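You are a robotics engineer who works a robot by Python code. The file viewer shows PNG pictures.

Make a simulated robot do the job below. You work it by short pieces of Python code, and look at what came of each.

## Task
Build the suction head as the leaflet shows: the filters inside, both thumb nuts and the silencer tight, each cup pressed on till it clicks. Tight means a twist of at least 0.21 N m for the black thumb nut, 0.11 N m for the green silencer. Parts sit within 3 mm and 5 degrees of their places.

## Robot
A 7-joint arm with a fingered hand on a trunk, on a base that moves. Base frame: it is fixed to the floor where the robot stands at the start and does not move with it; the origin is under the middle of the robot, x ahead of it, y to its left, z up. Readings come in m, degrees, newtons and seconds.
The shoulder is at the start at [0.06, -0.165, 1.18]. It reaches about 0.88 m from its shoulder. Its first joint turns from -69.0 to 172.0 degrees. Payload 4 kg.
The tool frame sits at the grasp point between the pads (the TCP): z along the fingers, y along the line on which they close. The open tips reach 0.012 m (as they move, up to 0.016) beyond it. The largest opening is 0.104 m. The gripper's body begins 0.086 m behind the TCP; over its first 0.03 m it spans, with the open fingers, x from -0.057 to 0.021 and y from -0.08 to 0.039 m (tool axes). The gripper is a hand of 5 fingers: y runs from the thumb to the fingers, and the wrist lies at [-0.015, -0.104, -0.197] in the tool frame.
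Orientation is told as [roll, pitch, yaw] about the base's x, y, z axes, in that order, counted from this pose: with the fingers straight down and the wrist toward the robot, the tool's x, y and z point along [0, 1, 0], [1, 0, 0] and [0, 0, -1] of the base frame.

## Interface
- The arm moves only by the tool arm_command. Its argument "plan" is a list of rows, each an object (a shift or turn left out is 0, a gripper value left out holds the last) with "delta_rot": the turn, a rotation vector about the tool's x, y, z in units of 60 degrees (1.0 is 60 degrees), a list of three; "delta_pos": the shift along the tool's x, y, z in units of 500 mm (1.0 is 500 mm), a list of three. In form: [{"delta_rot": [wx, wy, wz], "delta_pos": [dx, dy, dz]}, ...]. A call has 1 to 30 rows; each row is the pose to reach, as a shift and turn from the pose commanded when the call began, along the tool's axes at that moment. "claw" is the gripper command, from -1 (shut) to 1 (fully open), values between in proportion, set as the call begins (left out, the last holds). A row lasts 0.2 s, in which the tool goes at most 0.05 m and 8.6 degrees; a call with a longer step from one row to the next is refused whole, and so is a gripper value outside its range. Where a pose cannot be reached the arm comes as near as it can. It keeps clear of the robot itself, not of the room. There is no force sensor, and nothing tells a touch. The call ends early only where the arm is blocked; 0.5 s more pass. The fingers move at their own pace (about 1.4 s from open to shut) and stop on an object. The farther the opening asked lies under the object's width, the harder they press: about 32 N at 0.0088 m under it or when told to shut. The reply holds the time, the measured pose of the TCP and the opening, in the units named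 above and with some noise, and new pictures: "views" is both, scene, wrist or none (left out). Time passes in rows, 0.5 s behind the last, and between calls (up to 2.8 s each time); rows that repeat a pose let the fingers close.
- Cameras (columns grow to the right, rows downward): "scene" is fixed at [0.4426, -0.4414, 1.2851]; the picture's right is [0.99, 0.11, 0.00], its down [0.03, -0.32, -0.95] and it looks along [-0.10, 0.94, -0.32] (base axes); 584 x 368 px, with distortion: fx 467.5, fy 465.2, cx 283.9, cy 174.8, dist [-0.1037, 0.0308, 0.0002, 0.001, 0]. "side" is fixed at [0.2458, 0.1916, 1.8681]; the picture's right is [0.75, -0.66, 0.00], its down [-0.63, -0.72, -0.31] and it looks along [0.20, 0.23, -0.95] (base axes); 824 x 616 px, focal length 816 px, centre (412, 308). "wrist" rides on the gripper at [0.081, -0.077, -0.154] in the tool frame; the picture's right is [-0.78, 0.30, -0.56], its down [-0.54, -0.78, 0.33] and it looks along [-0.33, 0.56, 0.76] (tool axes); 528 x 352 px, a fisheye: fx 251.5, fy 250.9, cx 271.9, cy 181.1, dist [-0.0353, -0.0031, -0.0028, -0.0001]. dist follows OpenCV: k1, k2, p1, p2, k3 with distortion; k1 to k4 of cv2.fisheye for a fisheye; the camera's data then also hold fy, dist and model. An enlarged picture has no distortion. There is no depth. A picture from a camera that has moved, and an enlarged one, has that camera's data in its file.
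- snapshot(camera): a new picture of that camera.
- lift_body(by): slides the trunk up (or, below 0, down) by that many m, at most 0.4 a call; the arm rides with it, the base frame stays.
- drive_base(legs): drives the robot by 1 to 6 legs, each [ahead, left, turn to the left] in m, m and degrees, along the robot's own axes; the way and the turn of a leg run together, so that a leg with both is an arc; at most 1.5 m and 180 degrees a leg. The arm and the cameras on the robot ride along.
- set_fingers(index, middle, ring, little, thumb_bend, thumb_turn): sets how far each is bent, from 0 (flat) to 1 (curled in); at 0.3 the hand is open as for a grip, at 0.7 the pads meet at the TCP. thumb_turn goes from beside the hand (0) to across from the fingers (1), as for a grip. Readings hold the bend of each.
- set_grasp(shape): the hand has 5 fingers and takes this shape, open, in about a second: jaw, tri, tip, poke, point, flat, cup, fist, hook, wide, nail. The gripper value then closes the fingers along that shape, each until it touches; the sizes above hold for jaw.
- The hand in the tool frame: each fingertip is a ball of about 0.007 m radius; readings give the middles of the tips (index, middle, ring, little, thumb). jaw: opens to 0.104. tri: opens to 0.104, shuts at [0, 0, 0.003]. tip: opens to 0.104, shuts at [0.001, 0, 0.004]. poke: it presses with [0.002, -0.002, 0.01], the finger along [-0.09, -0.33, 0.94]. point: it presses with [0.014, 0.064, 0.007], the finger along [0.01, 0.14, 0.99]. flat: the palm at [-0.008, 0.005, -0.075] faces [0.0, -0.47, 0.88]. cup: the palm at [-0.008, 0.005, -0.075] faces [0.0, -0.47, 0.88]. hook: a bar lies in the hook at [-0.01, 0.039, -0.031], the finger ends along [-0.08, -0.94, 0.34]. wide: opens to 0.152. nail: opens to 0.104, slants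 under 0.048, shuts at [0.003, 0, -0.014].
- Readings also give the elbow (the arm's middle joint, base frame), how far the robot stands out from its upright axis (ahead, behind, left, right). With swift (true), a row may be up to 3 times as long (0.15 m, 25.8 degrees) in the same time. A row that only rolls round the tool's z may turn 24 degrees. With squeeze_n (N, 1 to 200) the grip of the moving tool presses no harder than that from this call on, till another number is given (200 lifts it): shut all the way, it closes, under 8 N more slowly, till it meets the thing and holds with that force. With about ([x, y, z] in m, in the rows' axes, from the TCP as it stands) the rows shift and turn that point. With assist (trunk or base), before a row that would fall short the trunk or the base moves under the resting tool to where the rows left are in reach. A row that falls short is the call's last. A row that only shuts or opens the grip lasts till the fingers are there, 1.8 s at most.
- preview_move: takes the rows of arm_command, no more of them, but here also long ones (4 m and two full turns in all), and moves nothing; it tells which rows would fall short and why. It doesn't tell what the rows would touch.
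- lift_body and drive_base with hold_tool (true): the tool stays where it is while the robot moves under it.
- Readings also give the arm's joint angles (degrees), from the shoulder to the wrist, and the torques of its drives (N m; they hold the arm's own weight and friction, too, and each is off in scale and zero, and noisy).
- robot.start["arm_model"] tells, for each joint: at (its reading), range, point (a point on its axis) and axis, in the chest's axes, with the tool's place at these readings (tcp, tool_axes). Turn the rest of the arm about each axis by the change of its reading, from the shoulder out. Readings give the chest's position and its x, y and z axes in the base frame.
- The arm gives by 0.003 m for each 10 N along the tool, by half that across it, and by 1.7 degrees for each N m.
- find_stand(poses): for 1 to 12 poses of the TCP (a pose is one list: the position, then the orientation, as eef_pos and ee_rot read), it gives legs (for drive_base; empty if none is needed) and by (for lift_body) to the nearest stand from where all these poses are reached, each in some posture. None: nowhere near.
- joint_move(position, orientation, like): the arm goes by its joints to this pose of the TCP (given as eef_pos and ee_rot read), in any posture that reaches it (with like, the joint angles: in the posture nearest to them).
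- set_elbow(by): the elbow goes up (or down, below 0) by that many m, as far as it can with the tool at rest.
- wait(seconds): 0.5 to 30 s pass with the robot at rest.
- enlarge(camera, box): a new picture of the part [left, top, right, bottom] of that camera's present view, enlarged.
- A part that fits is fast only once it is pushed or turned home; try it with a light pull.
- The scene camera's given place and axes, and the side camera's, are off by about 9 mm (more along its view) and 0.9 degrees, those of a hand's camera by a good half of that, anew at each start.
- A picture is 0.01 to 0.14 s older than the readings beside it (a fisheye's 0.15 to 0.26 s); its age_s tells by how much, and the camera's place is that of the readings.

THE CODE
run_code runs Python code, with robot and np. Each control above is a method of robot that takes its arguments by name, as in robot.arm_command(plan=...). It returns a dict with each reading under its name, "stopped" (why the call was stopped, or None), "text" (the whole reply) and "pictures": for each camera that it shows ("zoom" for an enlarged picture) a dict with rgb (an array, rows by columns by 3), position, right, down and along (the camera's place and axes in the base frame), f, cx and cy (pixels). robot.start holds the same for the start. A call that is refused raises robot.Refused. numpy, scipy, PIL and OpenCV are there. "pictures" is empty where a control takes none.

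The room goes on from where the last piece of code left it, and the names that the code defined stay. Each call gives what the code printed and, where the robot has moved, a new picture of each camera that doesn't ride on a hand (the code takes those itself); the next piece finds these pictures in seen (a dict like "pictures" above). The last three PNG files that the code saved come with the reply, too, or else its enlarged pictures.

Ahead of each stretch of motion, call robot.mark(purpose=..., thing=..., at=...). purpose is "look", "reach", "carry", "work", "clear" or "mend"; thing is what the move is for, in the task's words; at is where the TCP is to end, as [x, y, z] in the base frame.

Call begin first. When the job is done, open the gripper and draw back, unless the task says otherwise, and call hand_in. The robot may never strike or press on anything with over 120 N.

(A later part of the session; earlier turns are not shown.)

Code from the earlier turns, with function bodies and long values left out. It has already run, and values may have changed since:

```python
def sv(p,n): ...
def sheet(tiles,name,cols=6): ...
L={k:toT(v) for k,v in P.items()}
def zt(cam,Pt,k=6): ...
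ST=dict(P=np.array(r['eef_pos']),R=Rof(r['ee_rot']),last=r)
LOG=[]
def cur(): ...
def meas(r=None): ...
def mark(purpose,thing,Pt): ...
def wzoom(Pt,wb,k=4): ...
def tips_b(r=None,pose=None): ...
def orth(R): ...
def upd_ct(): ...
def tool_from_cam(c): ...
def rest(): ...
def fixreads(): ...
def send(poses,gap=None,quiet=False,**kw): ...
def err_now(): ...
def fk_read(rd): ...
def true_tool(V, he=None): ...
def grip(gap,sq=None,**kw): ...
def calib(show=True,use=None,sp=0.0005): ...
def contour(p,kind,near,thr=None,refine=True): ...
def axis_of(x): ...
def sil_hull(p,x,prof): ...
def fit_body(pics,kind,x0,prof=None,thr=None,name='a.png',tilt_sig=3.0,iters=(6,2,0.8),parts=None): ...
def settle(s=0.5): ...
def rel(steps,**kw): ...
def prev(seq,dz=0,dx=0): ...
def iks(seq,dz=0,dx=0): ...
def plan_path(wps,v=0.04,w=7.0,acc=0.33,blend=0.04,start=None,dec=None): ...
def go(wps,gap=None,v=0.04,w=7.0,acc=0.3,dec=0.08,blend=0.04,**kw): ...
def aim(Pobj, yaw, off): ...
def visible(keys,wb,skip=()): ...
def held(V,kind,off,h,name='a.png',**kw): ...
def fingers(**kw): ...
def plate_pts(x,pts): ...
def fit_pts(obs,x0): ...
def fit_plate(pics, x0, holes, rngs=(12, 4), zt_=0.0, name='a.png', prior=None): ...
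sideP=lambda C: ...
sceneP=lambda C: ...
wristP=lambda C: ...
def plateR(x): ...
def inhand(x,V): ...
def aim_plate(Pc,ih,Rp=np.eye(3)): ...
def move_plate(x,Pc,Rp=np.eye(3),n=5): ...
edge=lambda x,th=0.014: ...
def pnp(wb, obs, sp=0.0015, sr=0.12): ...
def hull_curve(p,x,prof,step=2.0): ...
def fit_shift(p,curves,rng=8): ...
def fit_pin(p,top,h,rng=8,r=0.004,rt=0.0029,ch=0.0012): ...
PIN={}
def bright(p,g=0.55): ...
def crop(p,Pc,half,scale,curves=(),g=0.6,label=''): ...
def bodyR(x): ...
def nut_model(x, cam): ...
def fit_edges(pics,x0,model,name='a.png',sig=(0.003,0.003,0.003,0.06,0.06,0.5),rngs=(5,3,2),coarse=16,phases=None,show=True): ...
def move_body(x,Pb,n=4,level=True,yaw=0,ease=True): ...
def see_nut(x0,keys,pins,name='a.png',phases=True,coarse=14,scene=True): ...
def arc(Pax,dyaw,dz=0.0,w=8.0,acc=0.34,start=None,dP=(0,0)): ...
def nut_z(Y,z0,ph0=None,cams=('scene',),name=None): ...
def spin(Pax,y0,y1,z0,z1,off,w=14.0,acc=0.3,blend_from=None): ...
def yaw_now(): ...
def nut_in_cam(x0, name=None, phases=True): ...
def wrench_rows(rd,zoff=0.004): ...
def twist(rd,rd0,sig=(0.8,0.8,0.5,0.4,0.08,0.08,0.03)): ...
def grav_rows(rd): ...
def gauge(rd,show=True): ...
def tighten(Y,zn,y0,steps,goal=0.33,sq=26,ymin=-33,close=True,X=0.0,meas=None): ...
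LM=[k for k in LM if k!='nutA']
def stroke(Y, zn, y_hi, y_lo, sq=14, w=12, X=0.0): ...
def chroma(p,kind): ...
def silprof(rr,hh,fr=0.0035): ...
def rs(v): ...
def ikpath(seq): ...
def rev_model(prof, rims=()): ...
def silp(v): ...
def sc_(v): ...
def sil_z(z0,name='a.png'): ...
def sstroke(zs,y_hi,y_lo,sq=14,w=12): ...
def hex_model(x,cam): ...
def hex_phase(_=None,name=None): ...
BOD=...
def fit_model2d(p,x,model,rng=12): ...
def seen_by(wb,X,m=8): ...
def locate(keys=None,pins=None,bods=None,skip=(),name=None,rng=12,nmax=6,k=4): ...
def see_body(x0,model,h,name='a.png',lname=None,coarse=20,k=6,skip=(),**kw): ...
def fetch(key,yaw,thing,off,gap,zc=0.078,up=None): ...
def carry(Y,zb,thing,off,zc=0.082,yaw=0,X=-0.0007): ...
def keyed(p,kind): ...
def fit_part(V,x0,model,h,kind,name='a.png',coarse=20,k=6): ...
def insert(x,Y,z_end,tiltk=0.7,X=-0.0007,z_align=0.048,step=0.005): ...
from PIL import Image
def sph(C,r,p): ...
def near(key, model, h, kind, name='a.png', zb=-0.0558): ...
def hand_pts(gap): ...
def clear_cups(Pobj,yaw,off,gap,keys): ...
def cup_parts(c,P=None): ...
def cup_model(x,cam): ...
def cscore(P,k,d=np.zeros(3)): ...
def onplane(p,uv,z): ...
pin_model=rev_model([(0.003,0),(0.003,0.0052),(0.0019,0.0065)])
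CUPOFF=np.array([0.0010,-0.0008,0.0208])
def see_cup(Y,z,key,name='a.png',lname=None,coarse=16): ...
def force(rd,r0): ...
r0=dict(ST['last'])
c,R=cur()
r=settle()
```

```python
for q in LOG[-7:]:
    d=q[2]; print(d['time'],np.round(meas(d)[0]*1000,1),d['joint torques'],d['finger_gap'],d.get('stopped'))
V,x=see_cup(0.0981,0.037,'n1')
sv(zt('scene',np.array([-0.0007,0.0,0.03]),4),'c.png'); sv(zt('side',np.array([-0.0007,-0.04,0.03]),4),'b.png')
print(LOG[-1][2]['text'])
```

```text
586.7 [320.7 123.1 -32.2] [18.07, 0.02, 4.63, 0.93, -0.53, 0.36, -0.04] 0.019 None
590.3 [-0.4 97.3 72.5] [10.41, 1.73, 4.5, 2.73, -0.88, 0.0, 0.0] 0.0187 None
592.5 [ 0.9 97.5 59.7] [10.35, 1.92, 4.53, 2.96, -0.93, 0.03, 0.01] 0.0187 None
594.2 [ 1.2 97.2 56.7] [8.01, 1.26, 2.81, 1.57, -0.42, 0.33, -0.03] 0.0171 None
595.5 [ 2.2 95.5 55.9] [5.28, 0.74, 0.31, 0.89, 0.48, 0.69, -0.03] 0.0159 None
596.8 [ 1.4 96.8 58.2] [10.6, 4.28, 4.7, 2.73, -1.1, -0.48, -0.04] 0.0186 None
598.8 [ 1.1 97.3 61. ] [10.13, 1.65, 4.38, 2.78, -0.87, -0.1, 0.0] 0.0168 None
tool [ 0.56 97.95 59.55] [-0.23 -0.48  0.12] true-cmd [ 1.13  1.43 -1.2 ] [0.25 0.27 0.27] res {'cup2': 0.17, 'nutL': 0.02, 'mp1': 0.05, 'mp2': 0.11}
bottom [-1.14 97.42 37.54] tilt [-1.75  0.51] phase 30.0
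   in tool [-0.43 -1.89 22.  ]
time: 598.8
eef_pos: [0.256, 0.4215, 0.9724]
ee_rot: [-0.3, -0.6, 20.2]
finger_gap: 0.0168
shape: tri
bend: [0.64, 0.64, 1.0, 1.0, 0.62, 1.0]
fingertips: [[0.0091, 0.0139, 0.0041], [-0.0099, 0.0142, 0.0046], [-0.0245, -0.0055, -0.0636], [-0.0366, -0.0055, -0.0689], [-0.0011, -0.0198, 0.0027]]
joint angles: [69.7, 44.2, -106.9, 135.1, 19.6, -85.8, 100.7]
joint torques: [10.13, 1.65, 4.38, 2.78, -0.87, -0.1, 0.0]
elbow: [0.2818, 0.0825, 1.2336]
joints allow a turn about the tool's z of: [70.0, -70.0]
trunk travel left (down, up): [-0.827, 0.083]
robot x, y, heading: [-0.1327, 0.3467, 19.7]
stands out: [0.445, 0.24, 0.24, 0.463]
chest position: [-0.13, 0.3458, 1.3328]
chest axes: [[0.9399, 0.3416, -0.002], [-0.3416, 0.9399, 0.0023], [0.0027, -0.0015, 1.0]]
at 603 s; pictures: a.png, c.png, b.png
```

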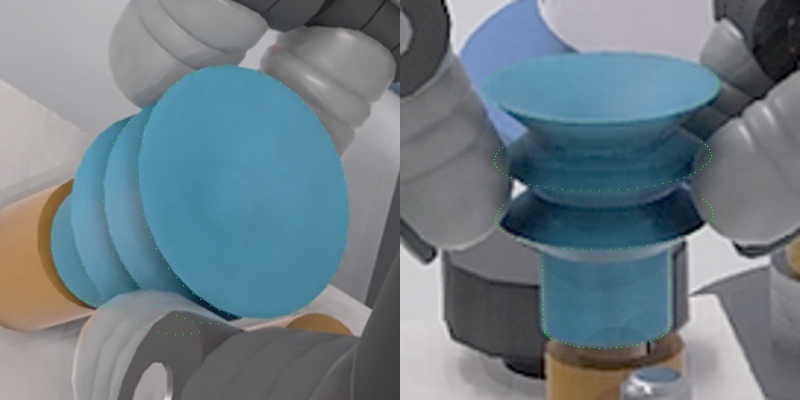

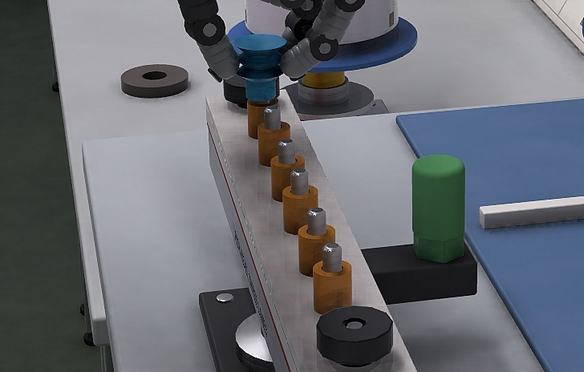

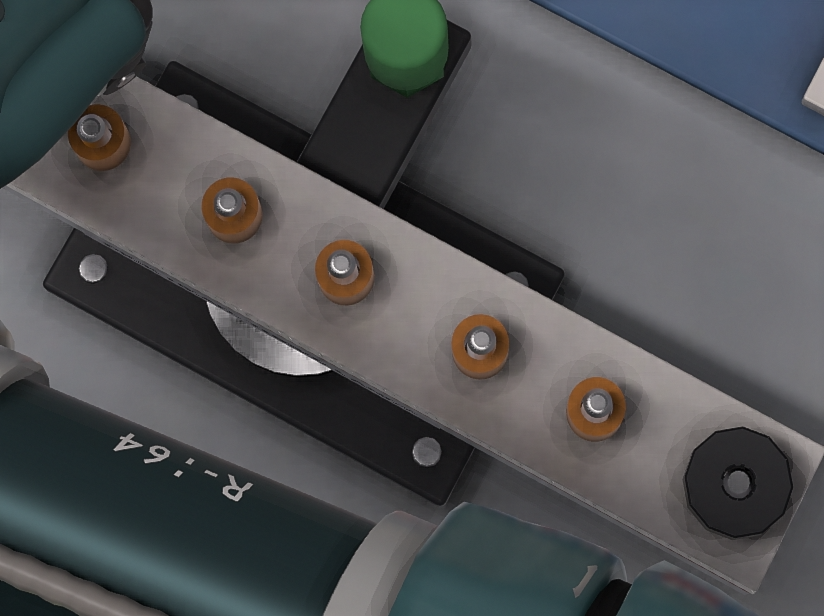

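```python
c,R=cur(); mark('mend','cup',c-[0,0,0.012])
xx=x.copy(); xx[3:5]*=0.7
ps_=[(c+[0,0,0.004],R),(c+[0,0,0.008],R)]
q=move_body(xx,[-0.0008,0.0978,0.0465],n=1)[0]; ps_.append(q)
ps_+=[(q[0]-[0,0,a],q[1]) for a in (0.002,0.005,0.0075)]
r=send(ps_,gap=0.0,squeeze_n=22); r0=dict(settle())
def cupz(Y,z,name=None):
    C=np.array([-0.0007,Y,z+0.0145]); x_=fit_edges([keyed(zt('scene',C),'cup')],np.r_[-0.0007,Y,z,0,0,0],cup_model,name=name,coarse=12,sig=(0.002,0.00005,0.003,0.01,0.05,0.001),rngs=(4,3,2,1.5),show=False)
    print('   cup X %.2f z %.2f tilt %.1f'%(x_[0]*1000,x_[2]*1000,np.degrees(x_[4]))); return x_
x_=cupz(0.0981,0.038,'a.png')
for i in range(3):
    r=rel([[0,0,-1.6]]); force(r,r0); x_=cupz(0.0981,x_[2]-0.001,'a.png')
sv(zt('scene',np.array([-0.0007,0.098,0.045]),6),'c.png')
```

```text
t604.1 cmd [-0.4 96.4 62.2] [ 0.7 -1.1 -0.2] meas-cmd [ 2.4  1.1 -0.2] [ 0.09 -0.24  0.05] gap 0.0142 q [69.0, 45.4, -106.6, 135.6, 18.1, -84.6, 100.9] chest z 1.3328
    cam-derived - cmd [ 2.4  1.7 -1.9] [ 0.27 -0.1   0.32]
   cup X -0.57 z 38.78 tilt 1.6
t605.1 cmd [-0.4 96.4 60.6] [ 0.7 -1.1 -0.2] meas-cmd [ 2.6  0.1 -0.6] [ 0.09 -0.24  0.05] gap 0.0142 q [68.9, 45.4, -106.6, 135.4, 18.0, -84.5, 100.9] chest z 1.3328
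    cam-derived - cmd [ 1.7  0.5 -1.6] [ 0.19 -0.12  0.33]
t605.1 F [ 1.   1.1 -1.4] M [-0.07 -0.04 -0.02] dtau [-0.15 -1.02 -0.05 -0.35 -0.12  0.07  0.01] gap 0.0142 tips [[8.8, 10.1, 4.7], [-8.8, 11.6, 3.2], [-0.7, -16.5, 3.0]]
   cup X -0.58 z 38.18 tilt 2.1
t605.6 cmd [-0.4 96.4 59. ] [ 0.7 -1.1 -0.2] meas-cmd [2.6 1.3 0.1] [ 0.09 -0.24  0.05] gap 0.0148 q [68.7, 45.3, -106.7, 135.3, 17.7, -84.6, 101.0] chest z 1.3328
    cam-derived - cmd [-0.   1.7 -1.5] [ 0.22 -0.06  0.26]
t605.6 F [ 0.5  1.3 -0.9] M [-0.07 -0.06 -0.04] dtau [-0.2  -1.22 -0.04 -0.08 -0.12  0.11  0.04] gap 0.0148 tips [[7.9, 11.5, 4.2], [-8.8, 11.6, 3.2], [-1.3, -17.6, 3.3]]
   cup X -0.71 z 36.99 tilt -0.2
t606.6 cmd [-0.4 96.4 57.4] [ 0.7 -1.1 -0.2] meas-cmd [1.3 0.2 1.7] [ 0.09 -0.24  0.05] gap 0.0152 q [68.5, 45.2, -106.7, 135.1, 17.6, -84.5, 101.0] chest z 1.3329
    cam-derived - cmd [ 0.7  2.6 -0.1] [ 0.27 -0.09  0.35]
t606.6 F [ 0.1  1.  -1.4] M [-0.06  0.04 -0.02] dtau [-0.09 -0.92 -0.3  -0.15  0.19  0.14  0.  ] gap 0.0152 tips [[7.8, 11.0, 3.6], [-8.8, 11.6, 3.2], [-1.3, -17.6, 3.3]]
   cup X -0.63 z 36.49 tilt 0.0
at 607 s; pictures: scene, side, a.png, c.png
```

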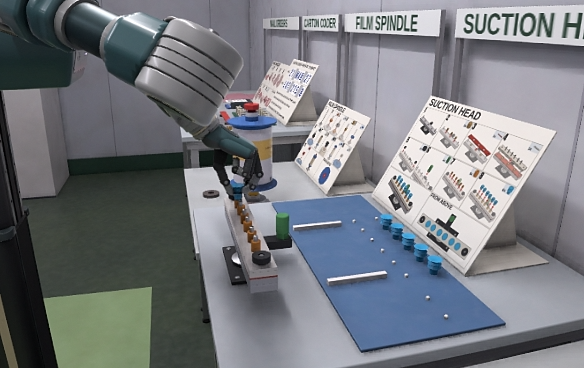

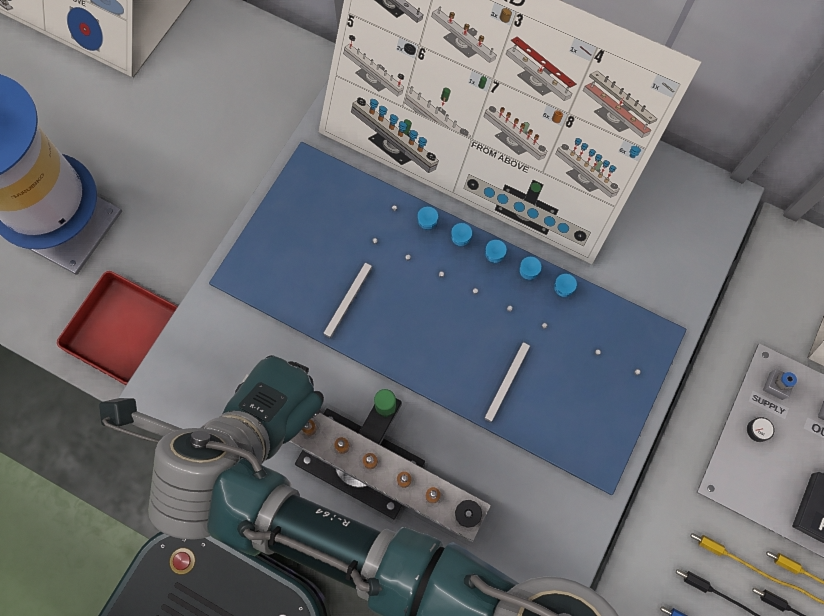

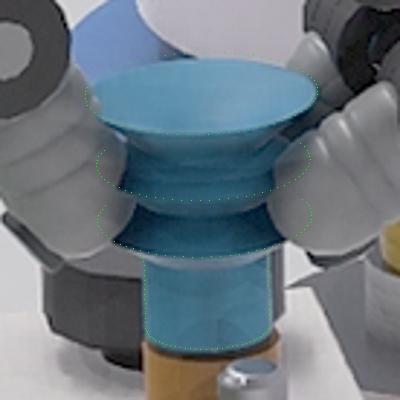

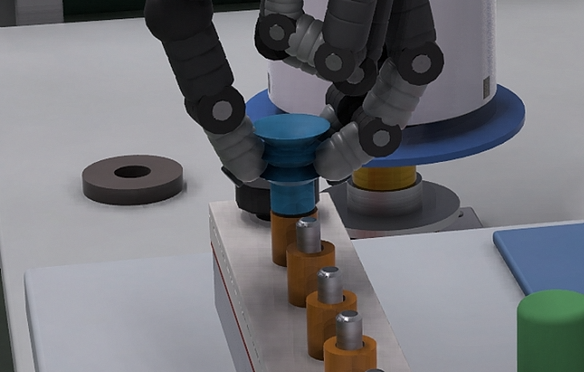

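```python
x_=cupz(0.0981,0.036)
c,R=cur(); mark('work','cup',c-[0,0,0.009]); T=[]
for i in range(6):
    r=rel([[0,0,-1.5],[0,0,-1.5]],quiet=True); force(r,r0); print('   meas-cmd z',round((meas()[0][2]-cur()[0][2])*1000,1)); x_=cupz(0.0981,x_[2]-0.0002,'a.png'); T.append(Image.open('a.png').copy())
sheet(T,'a.png',3)
sv(zt('scene',np.array([-0.0007,0.098,0.045]),6),'c.png')
```

```text
cup X -0.55 z 36.50 tilt -0.4
t607.4 F [ 0.4  1.1 -2.3] M [-0.04  0.02 -0.01] dtau [-0.36 -0.76 -0.44 -0.33  0.18  0.19  0.01] gap 0.0152 tips [[7.8, 11.0, 3.6], [-8.0, 12.6, 3.1], [-1.5, -17.3, 2.9]]
   meas-cmd z 1.5
   cup X -0.56 z 35.49 tilt 0.1
t608.1 F [ 0.4  0.3 -5.1] M [ 0.03 -0.11  0.02] dtau [-1.63  0.3  -1.56 -0.71  0.28  0.1  -0.03] gap 0.0147 tips [[9.1, 9.9, 3.1], [-10.0, 12.0, 1.5], [-1.7, -17.8, 2.6]]
   meas-cmd z 2.2
   cup X -0.56 z 35.49 tilt 0.1
t608.6 F [ 1.1  1.2 -9.5] M [-0.04 -0.04 -0.03] dtau [-2.81 -0.58 -2.44 -1.63  0.73  0.17 -0.03] gap 0.0148 tips [[9.1, 9.9, 3.1], [-10.4, 11.3, 1.7], [-1.7, -17.8, 2.6]]
   meas-cmd z 3.3
   cup X -0.61 z 35.60 tilt -0.6
t609.5 F [ -0.2   2.1 -10.8] M [-0.04  0.05 -0.02] dtau [-3.23 -0.95 -3.05 -1.3   1.23  0.49 -0.03] gap 0.0137 tips [[7.7, 9.2, 3.8], [-7.9, 11.5, 0.9], [-1.1, -16.9, 3.1]]
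   meas-cmd z 5.3
   cup X -0.57 z 35.47 tilt 0.0
t610.0 F [  0.8   2.8 -14.1] M [-0.08 -0.03 -0.06] dtau [-4.26 -1.56 -3.75 -2.03  1.27  0.48 -0.02] gap 0.0136 tips [[7.7, 9.2, 3.8], [-9.0, 10.9, 1.8], [-2.2, -18.4, 2.2]]
   meas-cmd z 6.6
   cup X -0.59 z 35.49 tilt 0.3
t610.6 F [  0.2   2.1 -15.6] M [-0.01 -0.01 -0.02] dtau [-4.65 -0.55 -4.51 -2.15  1.58  0.51 -0.06] gap 0.0142 tips [[7.9, 9.6, 3.0], [-9.0, 10.9, 1.8], [-2.2, -18.4, 2.2]]
   meas-cmd z 7.7
   cup X -0.55 z 35.45 tilt 0.2
at 611 s; pictures: scene, side, a.png, c.png
```

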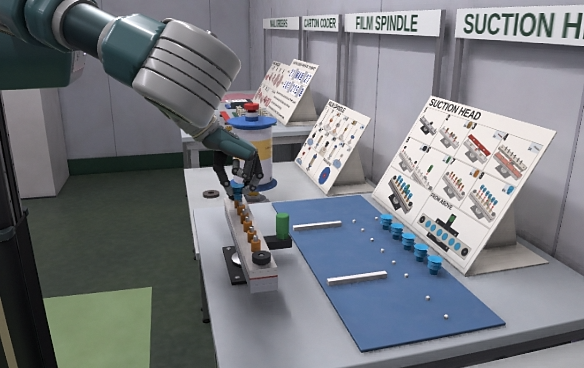

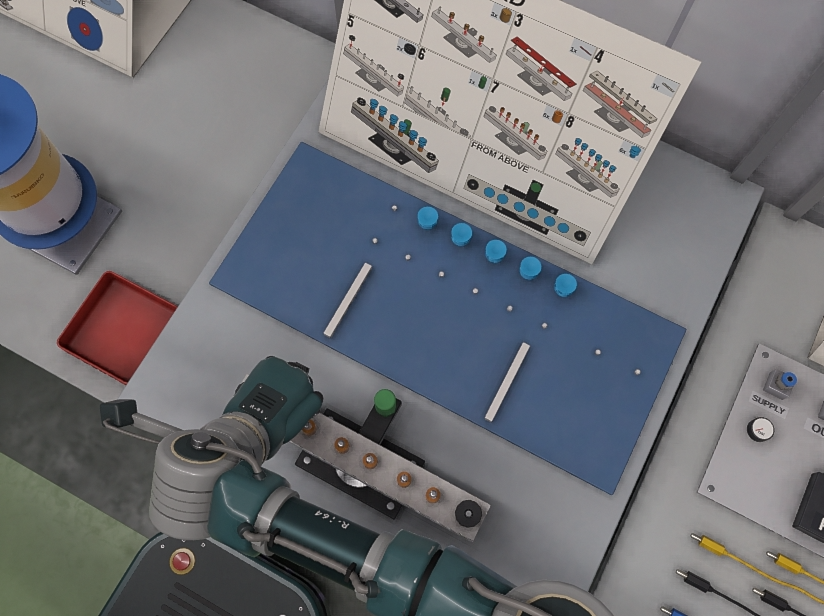

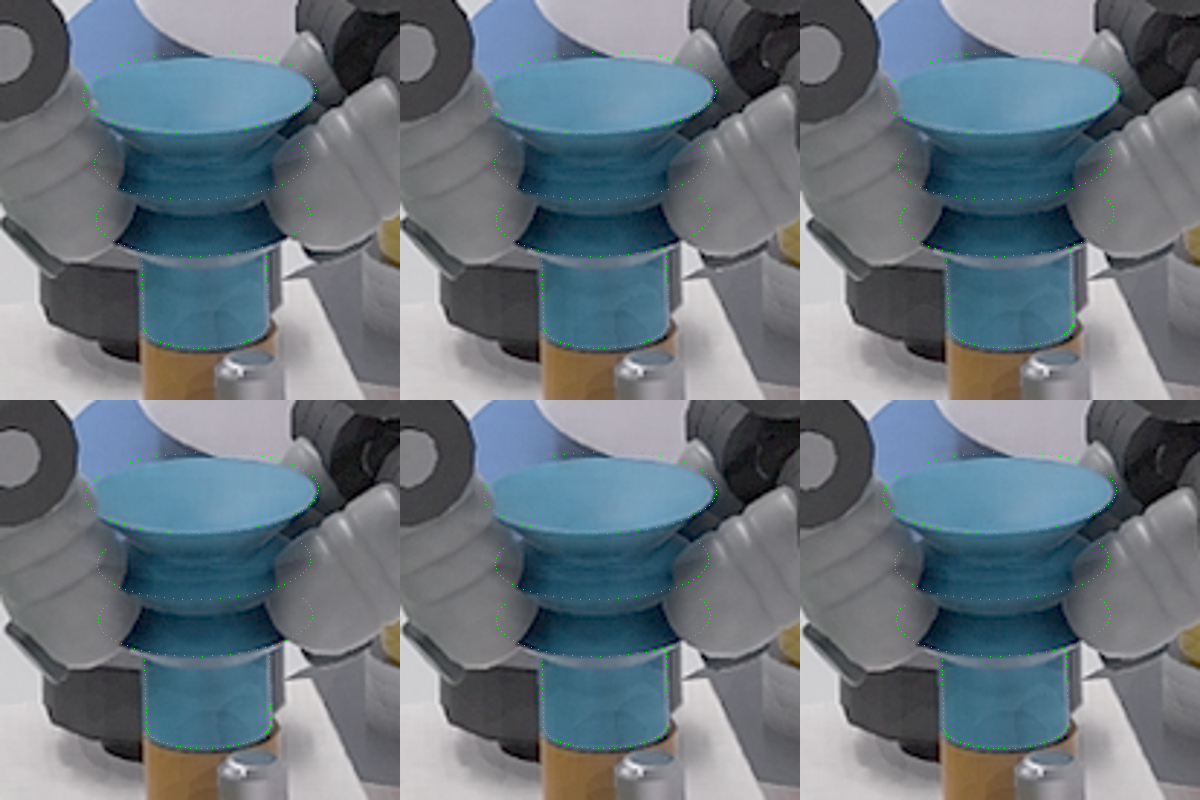

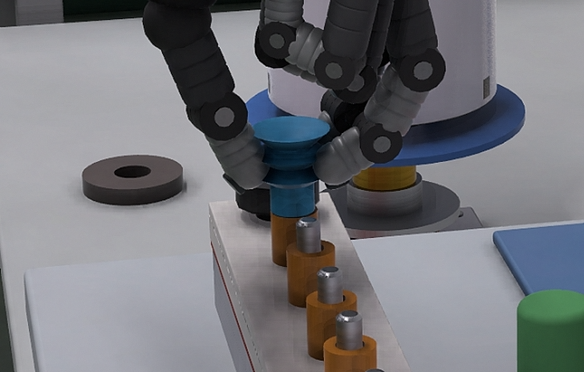

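```python
r=rel([[0,0,-2],[0,0,-4]],gap=0.0,squeeze_n=28); force(r,r0); x_=cupz(0.0981,0.0355)
c,R=cur(); print(c)
r=rel([[0,0,4],[0,0,8],[0,0,11.5],[0,0,12]],gap=0.0,squeeze_n=2); r=settle(); force(r,r0)
V,x=see_cup(0.0981,0.035,'n1')
sv(zt('scene',np.array([-0.0007,0.098,0.045]),6),'c.png')
```

```text
t611.3 cmd [-0.4 96.4 44.4] [ 0.7 -1.1 -0.2] meas-cmd [ 1.1  2.9 10.5] [ 0.29 -0.74  0.15] gap 0.0145 q [67.7, 45.0, -106.7, 134.4, 16.5, -83.8, 101.0] chest z 1.3327
    cam-derived - cmd [0.3 3.9 8.9] [ 0.41 -0.37  0.41]
t611.3 F [  0.9   1.4 -20.7] M [ 0.05 -0.1  -0.02] dtau [-6.1   0.36 -6.17 -3.21  1.88  0.4  -0.09] gap 0.0145 tips [[7.9, 9.6, 3.0], [-10.3, 12.2, 1.9], [-3.4, -16.4, 1.9]]
   cup X -0.59 z 35.52 tilt 0.0
[-0.0004  0.0964  0.0444]
t612.6 cmd [-0.4 96.4 56.4] [ 0.7 -1.1 -0.2] meas-cmd [2.1 1.2 0.8] [ 0.09 -0.24  0.15] gap 0.0151 q [69.1, 44.9, -107.5, 135.1, 17.6, -84.4, 101.5] chest z 1.3311
    cam-derived - cmd [ 1.   2.  -1.2] [ 0.19 -0.08  0.37]
t613.1 F [-0.6  1.5 -2.3] M [-0.08 -0.01 -0.07] dtau [-0.92 -1.56 -0.69  0.01  0.34  0.19  0.03] gap 0.0166 tips [[8.1, 11.5, 3.7], [-9.2, 13.7, 4.4], [-2.3, -18.0, 3.1]]
tool [ 0.59 97.99 55.07] [ 0.91 -1.21  0.14] true-cmd [ 0.96  1.59 -1.32] [ 0.16 -0.1   0.31] res {'cup2': 0.13, 'nutL': 0.01, 'mp1': 0.07, 'mp2': 0.07}
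bottom [-0.86 97.56 35.17] tilt [-0.26 -0.31] phase 0.0
   in tool [-0.74 -1.86 19.85]
at 613 s; pictures: scene, side, a.png, c.png
```

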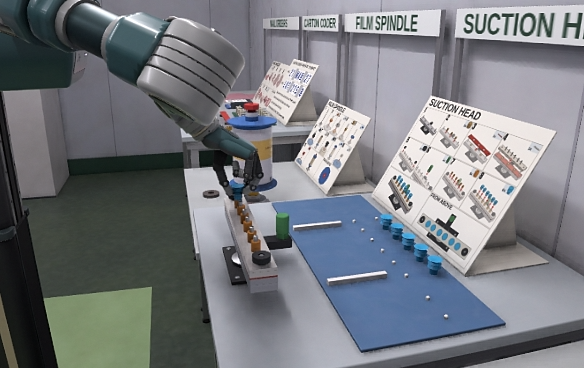

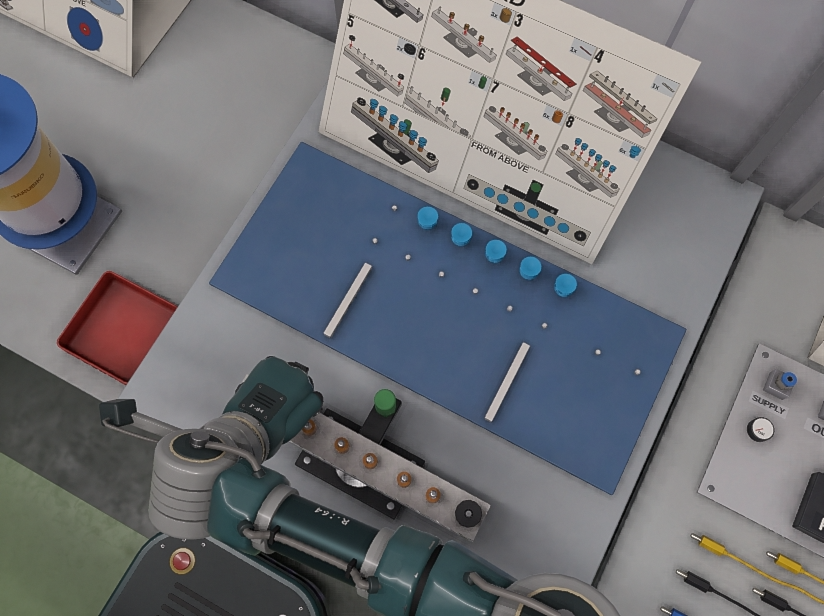

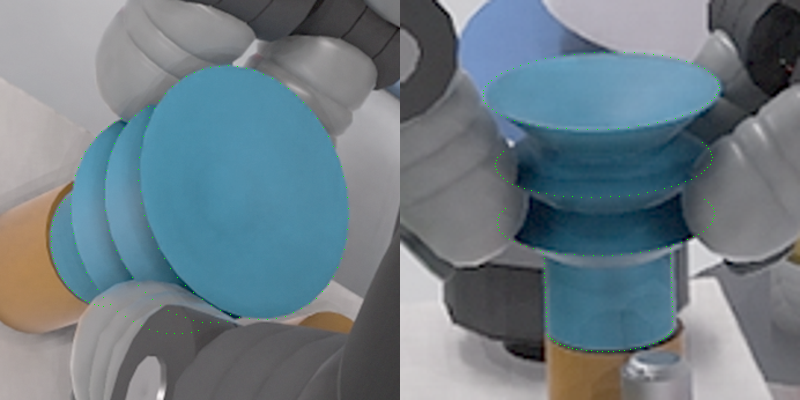

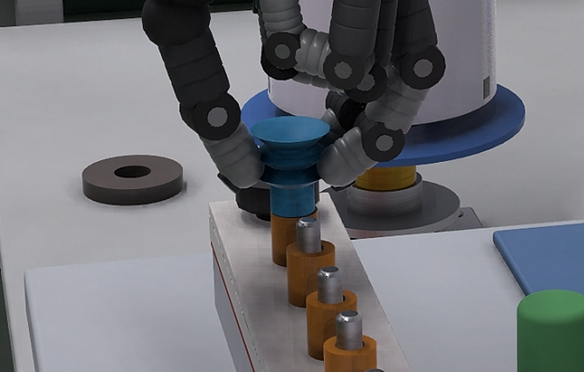

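```python
r=settle(1.0); force(r,r0)
for i in range(2):
    r=rel([[0,0,1.5],[0,0,1.5]],quiet=True); force(r,r0); print('   meas-cmd z',round((meas()[0][2]-cur()[0][2])*1000,1)); x_=cupz(0.0981,0.0355,'a.png')
V,x=see_cup(0.0981,0.035,'n1')
sv(zt('scene',np.array([-0.0007,0.098,0.045]),6),'c.png')
```

```text
t614.1 F [ 0.3  1.2 -1.5] M [-0.01  0.02 -0.  ] dtau [-0.13 -0.62 -0.23 -0.08  0.1   0.26  0.03] gap 0.016 tips [[9.0, 13.7, 4.2], [-9.2, 13.7, 4.4], [-2.3, -18.0, 3.1]]
t614.5 F [0.6 1.1 0.3] M [-0.03 -0.02 -0.01] dtau [ 0.21 -0.76  0.43  0.07 -0.22  0.15  0.04] gap 0.0154 tips [[9.0, 13.7, 4.2], [-9.2, 13.7, 4.4], [-2.3, -18.0, 3.1]]
   meas-cmd z -0.5
   cup X -0.58 z 35.56 tilt -0.4
t615.0 F [0.5 1.  2.6] M [-0.04 -0.04 -0.03] dtau [ 0.86 -0.9   1.07  0.45 -0.47  0.08  0.07] gap 0.0156 tips [[9.0, 13.7, 4.2], [-9.2, 13.7, 4.4], [-0.9, -19.0, 4.2]]
   meas-cmd z -2.1
   cup X -0.65 z 35.57 tilt -0.2
tool [ 0.51 98.11 56.27] [ 0.94 -1.08  0.11] true-cmd [ 0.89  1.72 -3.12] [0.19 0.02 0.28] res {'cup2': 0.14, 'nutL': 0.02, 'mp1': 0.06, 'mp2': 0.08}
bottom [-0.92 97.52 35.12] tilt [-0.39  0.12] phase 0.0
   in tool [-0.93 -1.83 21.1 ]
at 615 s; pictures: scene, side, a.png, c.png
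```

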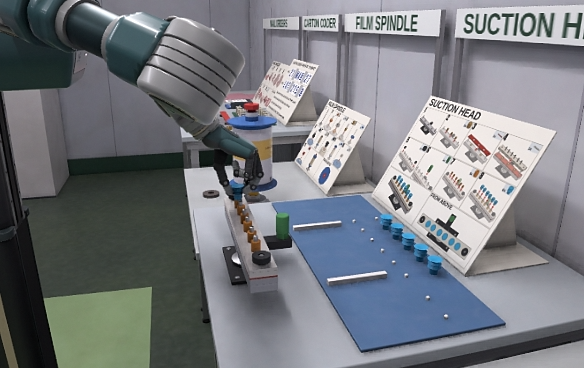

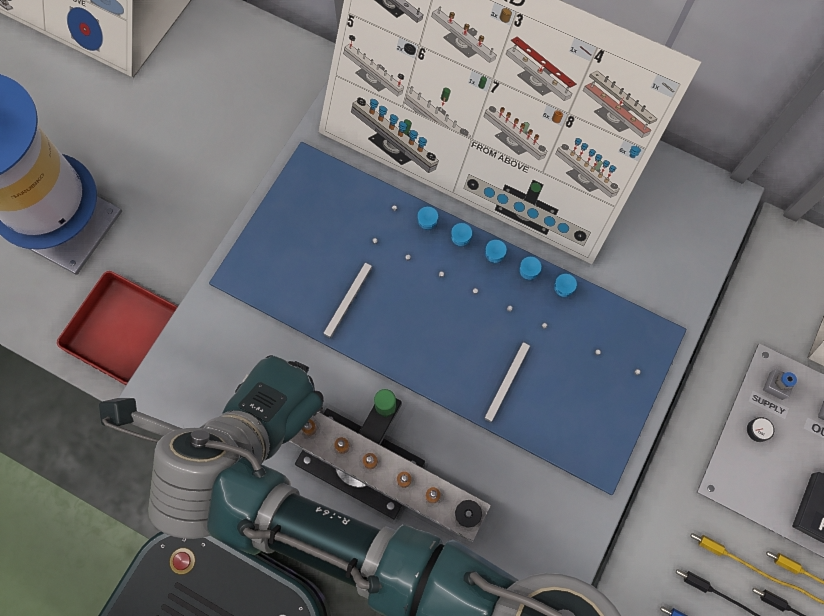

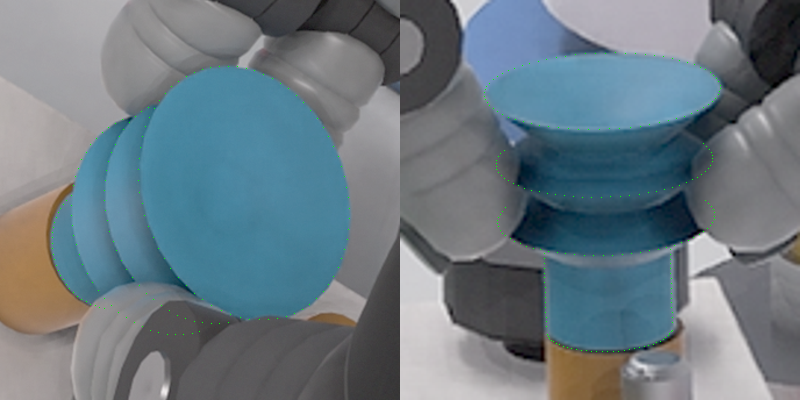

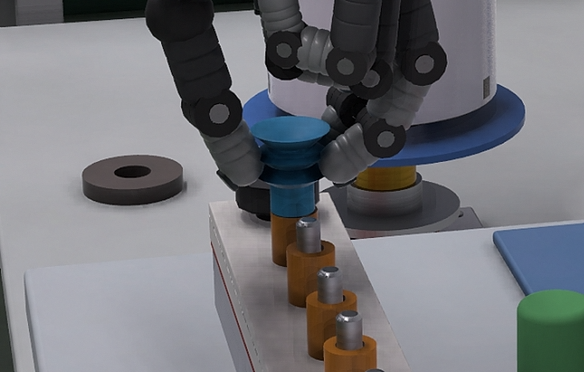

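```python
c,R=cur(); mark('clear','cup',c); r=grip(0.038,10); force(r,r0); print(meas()[0]*1000-c*1000)
V,x=see_cup(0.0981,0.035,'n1')
sv(zt('scene',np.array([-0.0007,0.098,0.045]),6),'c.png')
```

```text
t616.5 gap 0.0359 bend [0.55, 0.56, 0.95, 0.96, 0.57, 1.0] tips [[8.8, 26.5, 4.4], [-8.3, 26.0, 4.0], [-0.5, -27.4, 3.7]]
t616.5 F [ 0.2  0.6 -0.1] M [-0.01  0.01 -0.02] dtau [ 0.02 -0.37  0.17  0.   -0.04  0.09  0.03] gap 0.0359 tips [[8.8, 26.5, 4.4], [-8.3, 26.0, 4.0], [-0.5, -27.4, 3.7]]
[ 1.7863  0.2136 -1.1801]
tool [ 0.9  98.42 57.64] [ 0.92 -1.15  0.1 ] true-cmd [ 1.27  2.02 -1.75] [ 0.17 -0.04  0.27] res {'cup2': 0.12, 'nutL': 0.03, 'mp1': 0.09, 'mp2': 0.04}
bottom [-0.87 97.53 35.09] tilt [-0.5   0.09] phase 0.0
   in tool [-1.25 -2.22 22.49]
at 617 s; pictures: scene, side, a.png, c.png
```

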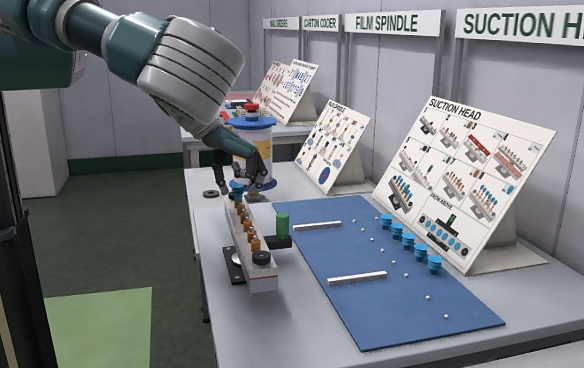

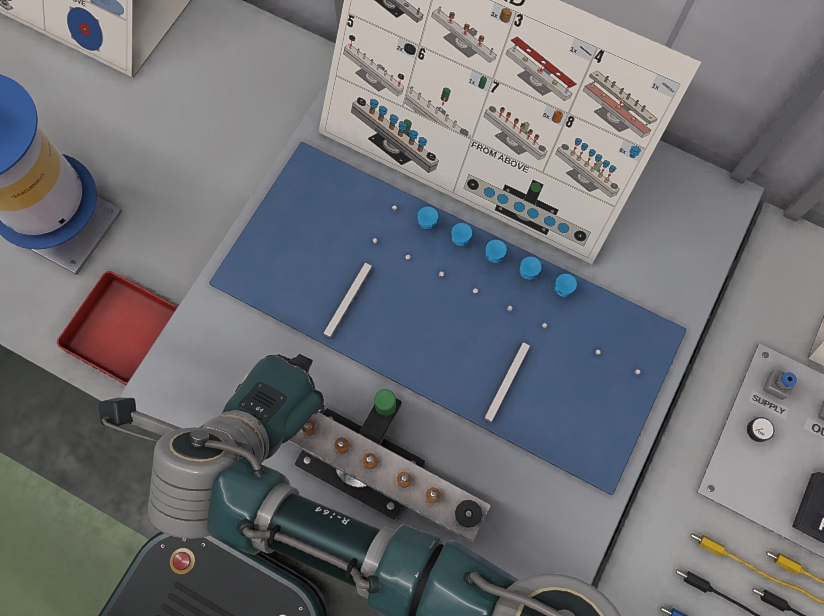

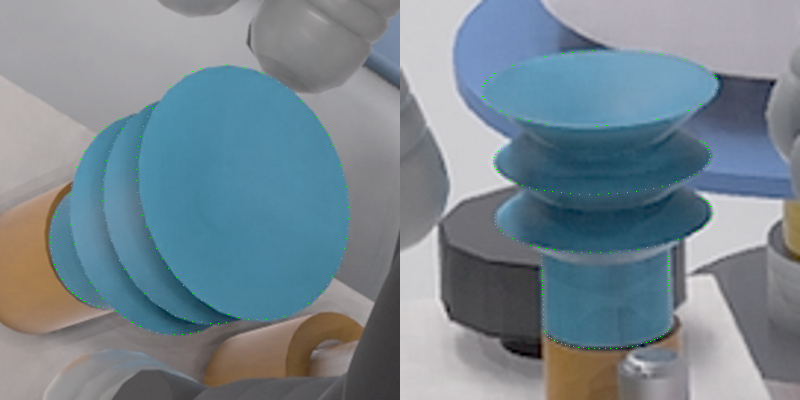

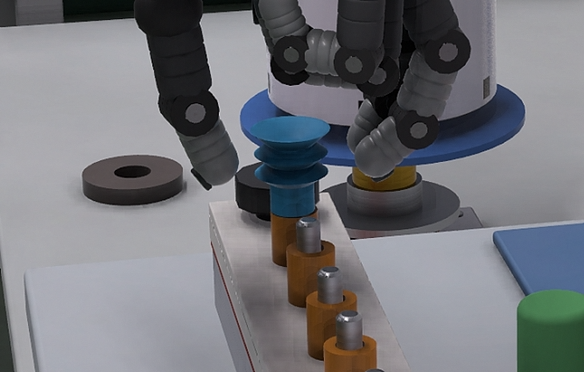

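```python
PIN['n1']['h']=0; BOD['c1']=(np.r_[-0.0008,0.0978,0.0351,0,0,0],cup_model,0.0292)
BOD['cp1']=(np.r_[0.3199,0.1251,-0.0559,0,0,0],pin_model,0.004)
r=fetch('cup2',0,'cup',CUPOFF,0.038,zc=0.092); settle()
V,x=near('cup2',cup_model,0.029,'cup')
pt,Rt=V['tool']; print('by L',np.round(Rt.T@(np.r_[L['cup2'][:2],-0.0558]-pt)*1000,2))
sv(zt('scene',L['cup2'],6),'c.png')
```

```text
t620.5 cmd [318.8  72.8 -34. ] [-0.2 -0.1 -0.1] meas-cmd [ 0.2 -0.3 -0.2] [-0.11 -0.16 -0.27] gap 0.0362 q [68.9, 20.2, -99.1, 55.6, 46.0, -40.8, 61.3] chest z 1.3327
    cam-derived - cmd [ 1.   2.4 -2.3] [ 0.27  0.04 -0.04]
bottom [319.79  76.88 -55.83] tilt [ 0.31 -0.07] phase 30.0
tool [319.9   75.1  -36.22] part in tool [ 1.77 -0.13 19.61]
by L [-0.06  0.01 19.58]
at 621 s; pictures: scene, side, a.png, c.png
```

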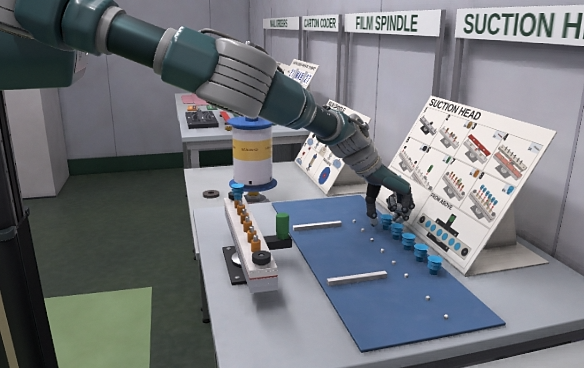

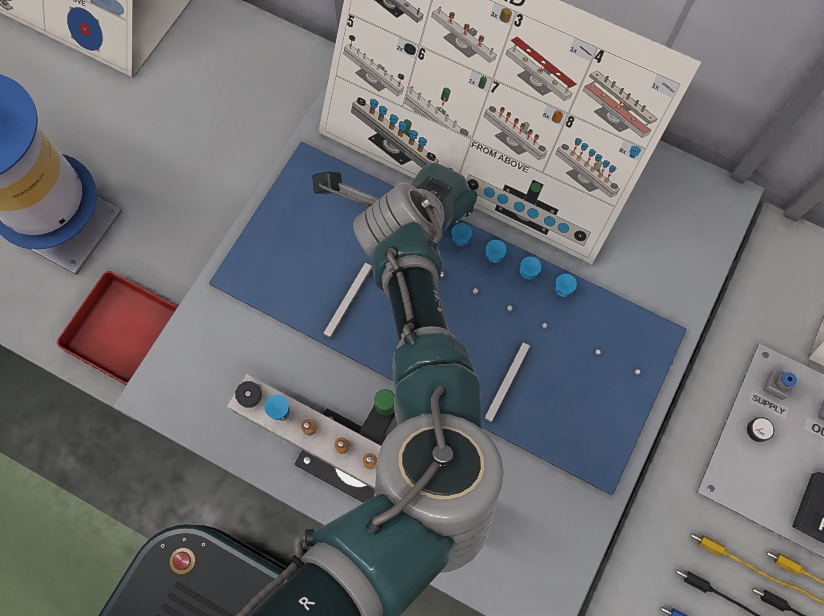

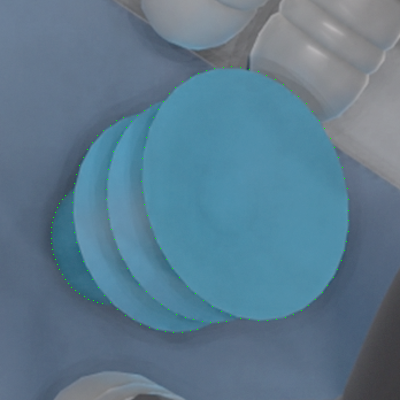

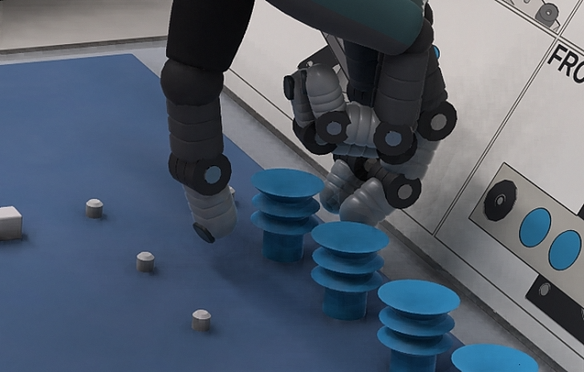

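```python
LM.remove('cup2')
r=grip(0.0,15)
CH=np.array([0.0006,-0.0008,0.0205])
r=carry(0.0621,0.0505,'cup',CH,zc=0.088)
print([np.round(np.array(ST['last']['fingertips'][i])*1000,1).tolist() for i in (0,1,4)])
V,x=see_cup(0.0621,0.050,'n2',lname='b.png',coarse=20)
sv(zt('scene',np.array([-0.0007,0.062,0.05]),6),'c.png')
```

```text
t622.5 gap 0.018 bend [0.63, 0.64, 0.98, 0.99, 0.63, 1.0] tips [[7.8, 16.2, 3.6], [-9.0, 16.4, 3.8], [0.1, -15.8, 3.8]]
t626.1 cmd [-1.8 60.3 72. ] [-0.2 -0.1 -0.1] meas-cmd [0.2 1.1 0.8] [-0.11 -0.16 -0.27] gap 0.0175 q [70.5, 52.6, -106.0, 138.1, 20.4, -81.7, 96.9] chest z 1.3346
    cam-derived - cmd [-1.1  1.  -0.3] [ 0.12  0.09 -0.03]
[[8.8, 15.8, 3.9], [-9.0, 16.4, 3.8], [-1.3, -15.3, 3.3]]
tool [-1.24 61.32 71.65] [-0.17 -0.05 -0.22] true-cmd [ 0.56  1.02 -0.35] [ 0.08  0.03 -0.07] res {'cup3': 0.1, 'nutL': 0.01, 'mp1': 0.07, 'mp2': 0.04, 'mp3': 0.14, 'cp1': 0.12}
bottom [-0.81 61.6  52.22] tilt [-1.77  2.91] phase 0.0
   in tool [ 0.34  0.41 19.43]
at 627 s; pictures: scene, side, b.png, a.png, c.png
```

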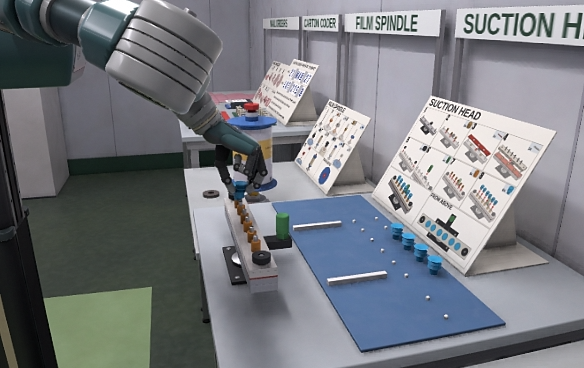

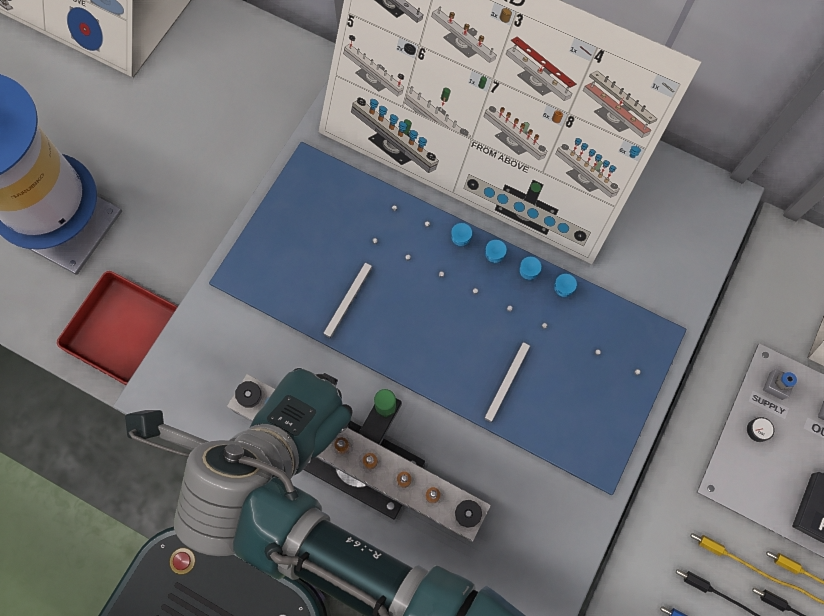

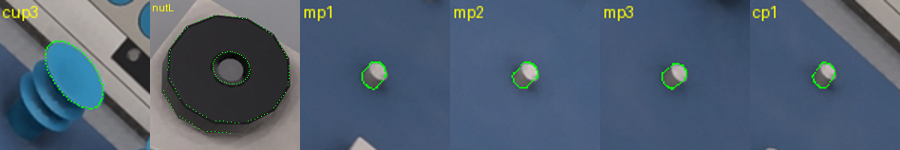

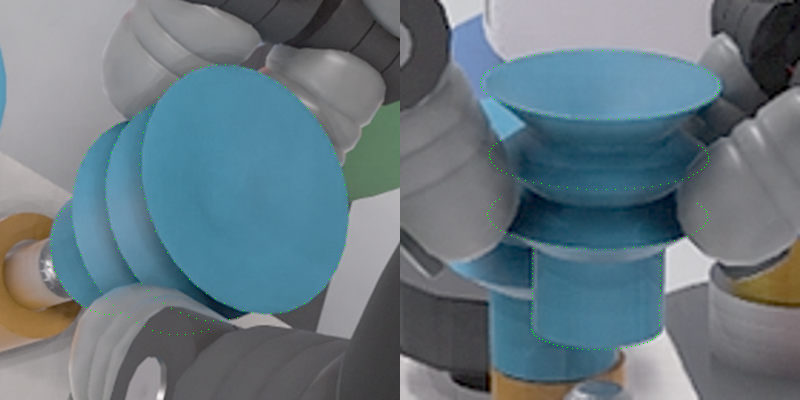

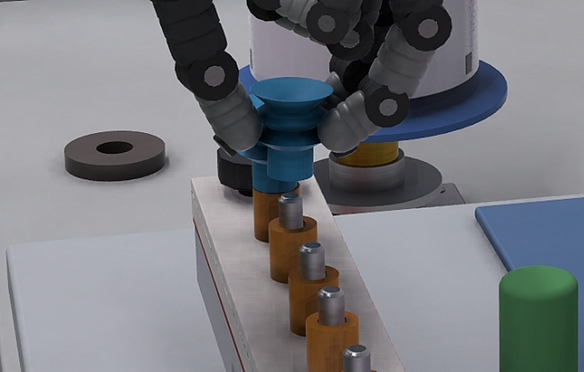

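```python
def cup_on(x,Y,key,depth=0.013,pull=0.0014):
    global r0
    rh=dict(ST['last']); r=insert(x,Y-0.0003,0.0375,tiltk=0.85); w=force(r,rh)
    if w[2]<-4: print('resistance on the way in'); return None
    r0=dict(r); c,R=cur(); zc=c[2]-(0.0375-0.0351); P=lambda z:(np.r_[c[:2],z],R)
    mark('work','cup',np.r_[c[:2],zc-depth])
    r=send([P(zc),P(zc-0.004),P(zc-0.008),P(zc-depth+0.0015),P(zc-depth)]); force(r,r0)
    mark('work','cup',np.r_[c[:2],zc+pull])
    r=send([P(zc-0.008),P(zc-0.003),P(zc-0.0005),P(zc+pull),P(zc+pull)]); w=force(r,r0)
    V,x=see_cup(Y,0.0355,key); sv(zt('scene',np.array([-0.0007,Y,0.045]),6),'c.png'); return V,x,w
out=cup_on(x,0.0621,'n2')
```

```text
t628.4 cmd [-2.5 60.  57.2] [ 1.3 -2.5 -0.2] meas-cmd [1.4 0.9 1.6] [ 0.38  0.   -0.12] gap 0.0169 q [68.4, 53.5, -108.6, 137.4, 13.3, -79.0, 99.8] chest z 1.3341
    cam-derived - cmd [-0.2  1.5 -0.4] [ 0.53  0.25 -0.06]
t628.4 F [-0.2  0.3 -0.5] M [-0.01 -0.14 -0.01] dtau [-0.81 -0.22 -0.21  0.16 -0.16  0.    0.01] gap 0.0169 tips [[9.3, 13.7, 3.9], [-9.1, 15.4, 2.9], [-1.4, -13.8, 2.4]]
t629.8 cmd [-2.5 60.  41.8] [ 1.3 -2.5 -0.2] meas-cmd [0.  0.5 7.4] [ 0.28 -0.2  -0.12] gap 0.0166 q [66.8, 53.2, -108.9, 136.1, 11.5, -78.3, 100.2] chest z 1.3323
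    cam-derived - cmd [-0.5  0.6  4.8] [ 0.43 -0.13  0.07]
t629.8 F [-0.8  0.   1.2] M [-0.03 -0.02 -0.03] dtau [ 0.1  -0.44  0.05  0.43  0.   -0.04  0.01] gap 0.0166 tips [[9.3, 13.7, 3.9], [-8.6, 15.0, 3.3], [-1.0, -11.5, 2.4]]
t630.9 cmd [-2.5 60.  56.2] [ 1.3 -2.5 -0.2] meas-cmd [1.2 1.1 0.8] [ 0.28 -0.1  -0.22] gap 0.0134 q [67.5, 53.5, -108.0, 137.3, 13.0, -79.2, 99.6] chest z 1.3331
    cam-derived - cmd [ 0.1  2.  -1.3] [ 0.46  0.13 -0.05]
t630.9 F [-0.8 -0.3  1.3] M [-0.04  0.12 -0.  ] dtau [ 0.66 -0.28  0.16  0.23  0.22 -0.06 -0.04] gap 0.0134 tips [[8.2, 13.6, 5.1], [-9.6, 10.0, 1.2], [0.1, -9.0, 1.1]]
tool [-2.2  61.2  54.76] [ 1.72 -2.43 -0.24] true-cmd [ 0.35  1.22 -1.42] [ 0.45  0.12 -0.04] res {'cup3': 0.14, 'nutL': 0.02, 'mp1': 0.03, 'mp2': 0.05, 'mp3': 0.13, 'cp1': 0.08}
bottom [-0.76 62.44 38.72] tilt [-0.66 -0.06] phase 30.0
   in tool [ 0.76  0.75 16.11]
at 631 s; pictures: scene, side, a.png, c.png
```

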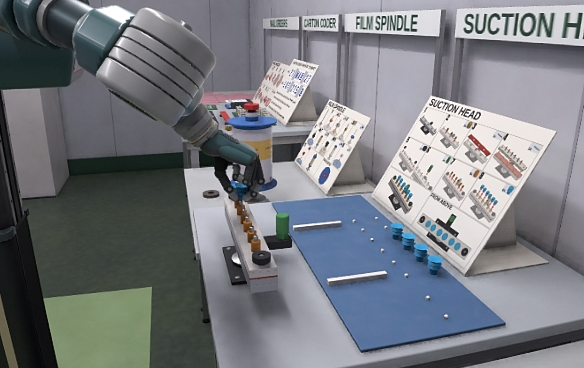

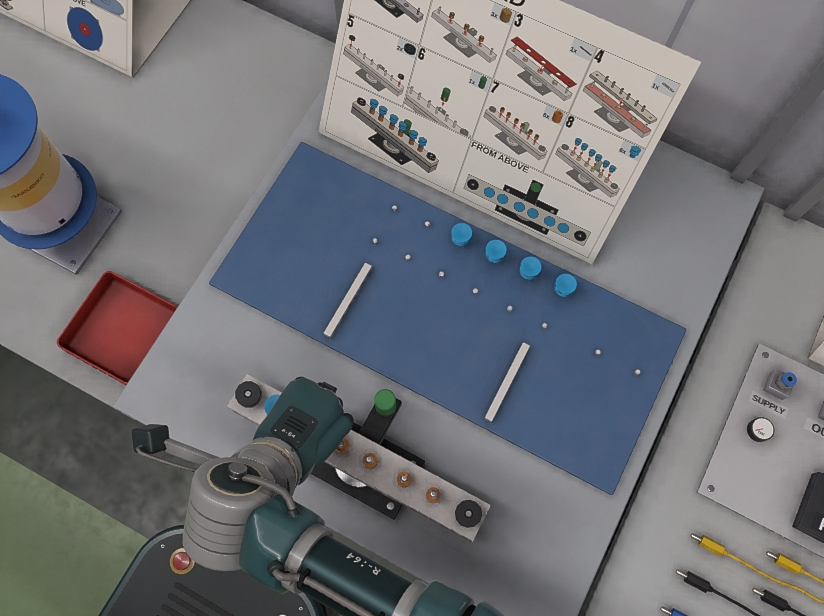

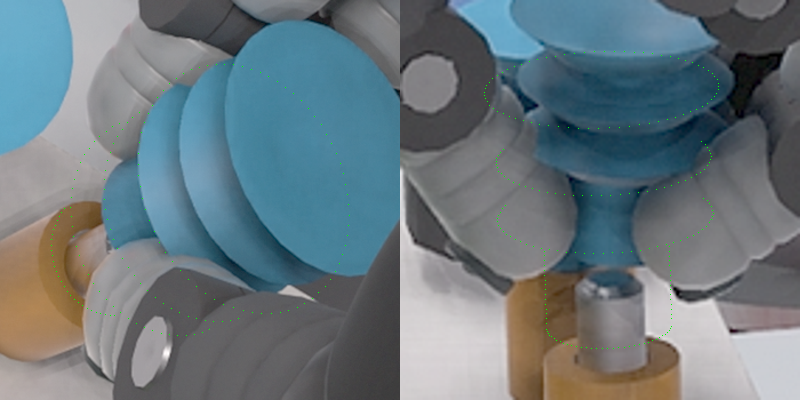

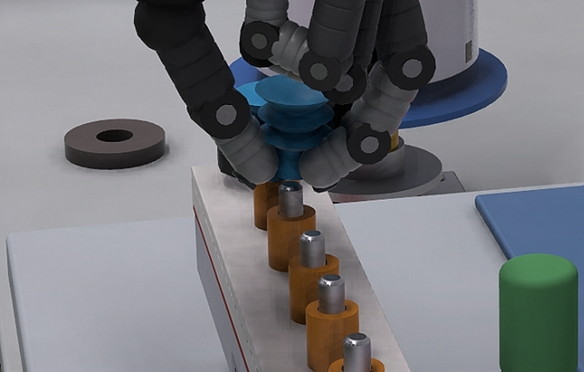

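```python
V=locate(skip=['n2'])
x0=np.r_[-0.0012,0.0615,0.047,np.radians(6),np.radians(4),0]
C=x0[:3]+[0,0,0.0145]; pw=wzoom(C,V['pose'],6); ps=zt('scene',C)
x=fit_edges([keyed(pw,'cup'),keyed(ps,'cup')],x0,cup_model,name='a.png',coarse=30,sig=(0.003,0.003,0.003,0.2,0.2,0.001),rngs=(12,9,7,5,3,2,1.5))
pt,Rt=V['tool']; print('in tool',Rt.T@(x[:3]-pt)*1000); sv(bright(ps),'c.png')
```

```text
tool [-2.21 61.19 54.77] [ 1.72 -2.43 -0.24] true-cmd [ 0.33  1.21 -1.41] [ 0.46  0.12 -0.04] res {'cup3': 0.13, 'nutL': 0.02, 'mp1': 0.03, 'mp2': 0.05, 'mp3': 0.13, 'cp1': 0.08}
bottom [ 0.98 62.61 48.75] tilt [3.52 2.22] phase 30.0
in tool [1.2447 2.9266 6.1907]
at 631 s; pictures: a.png, c.png
```

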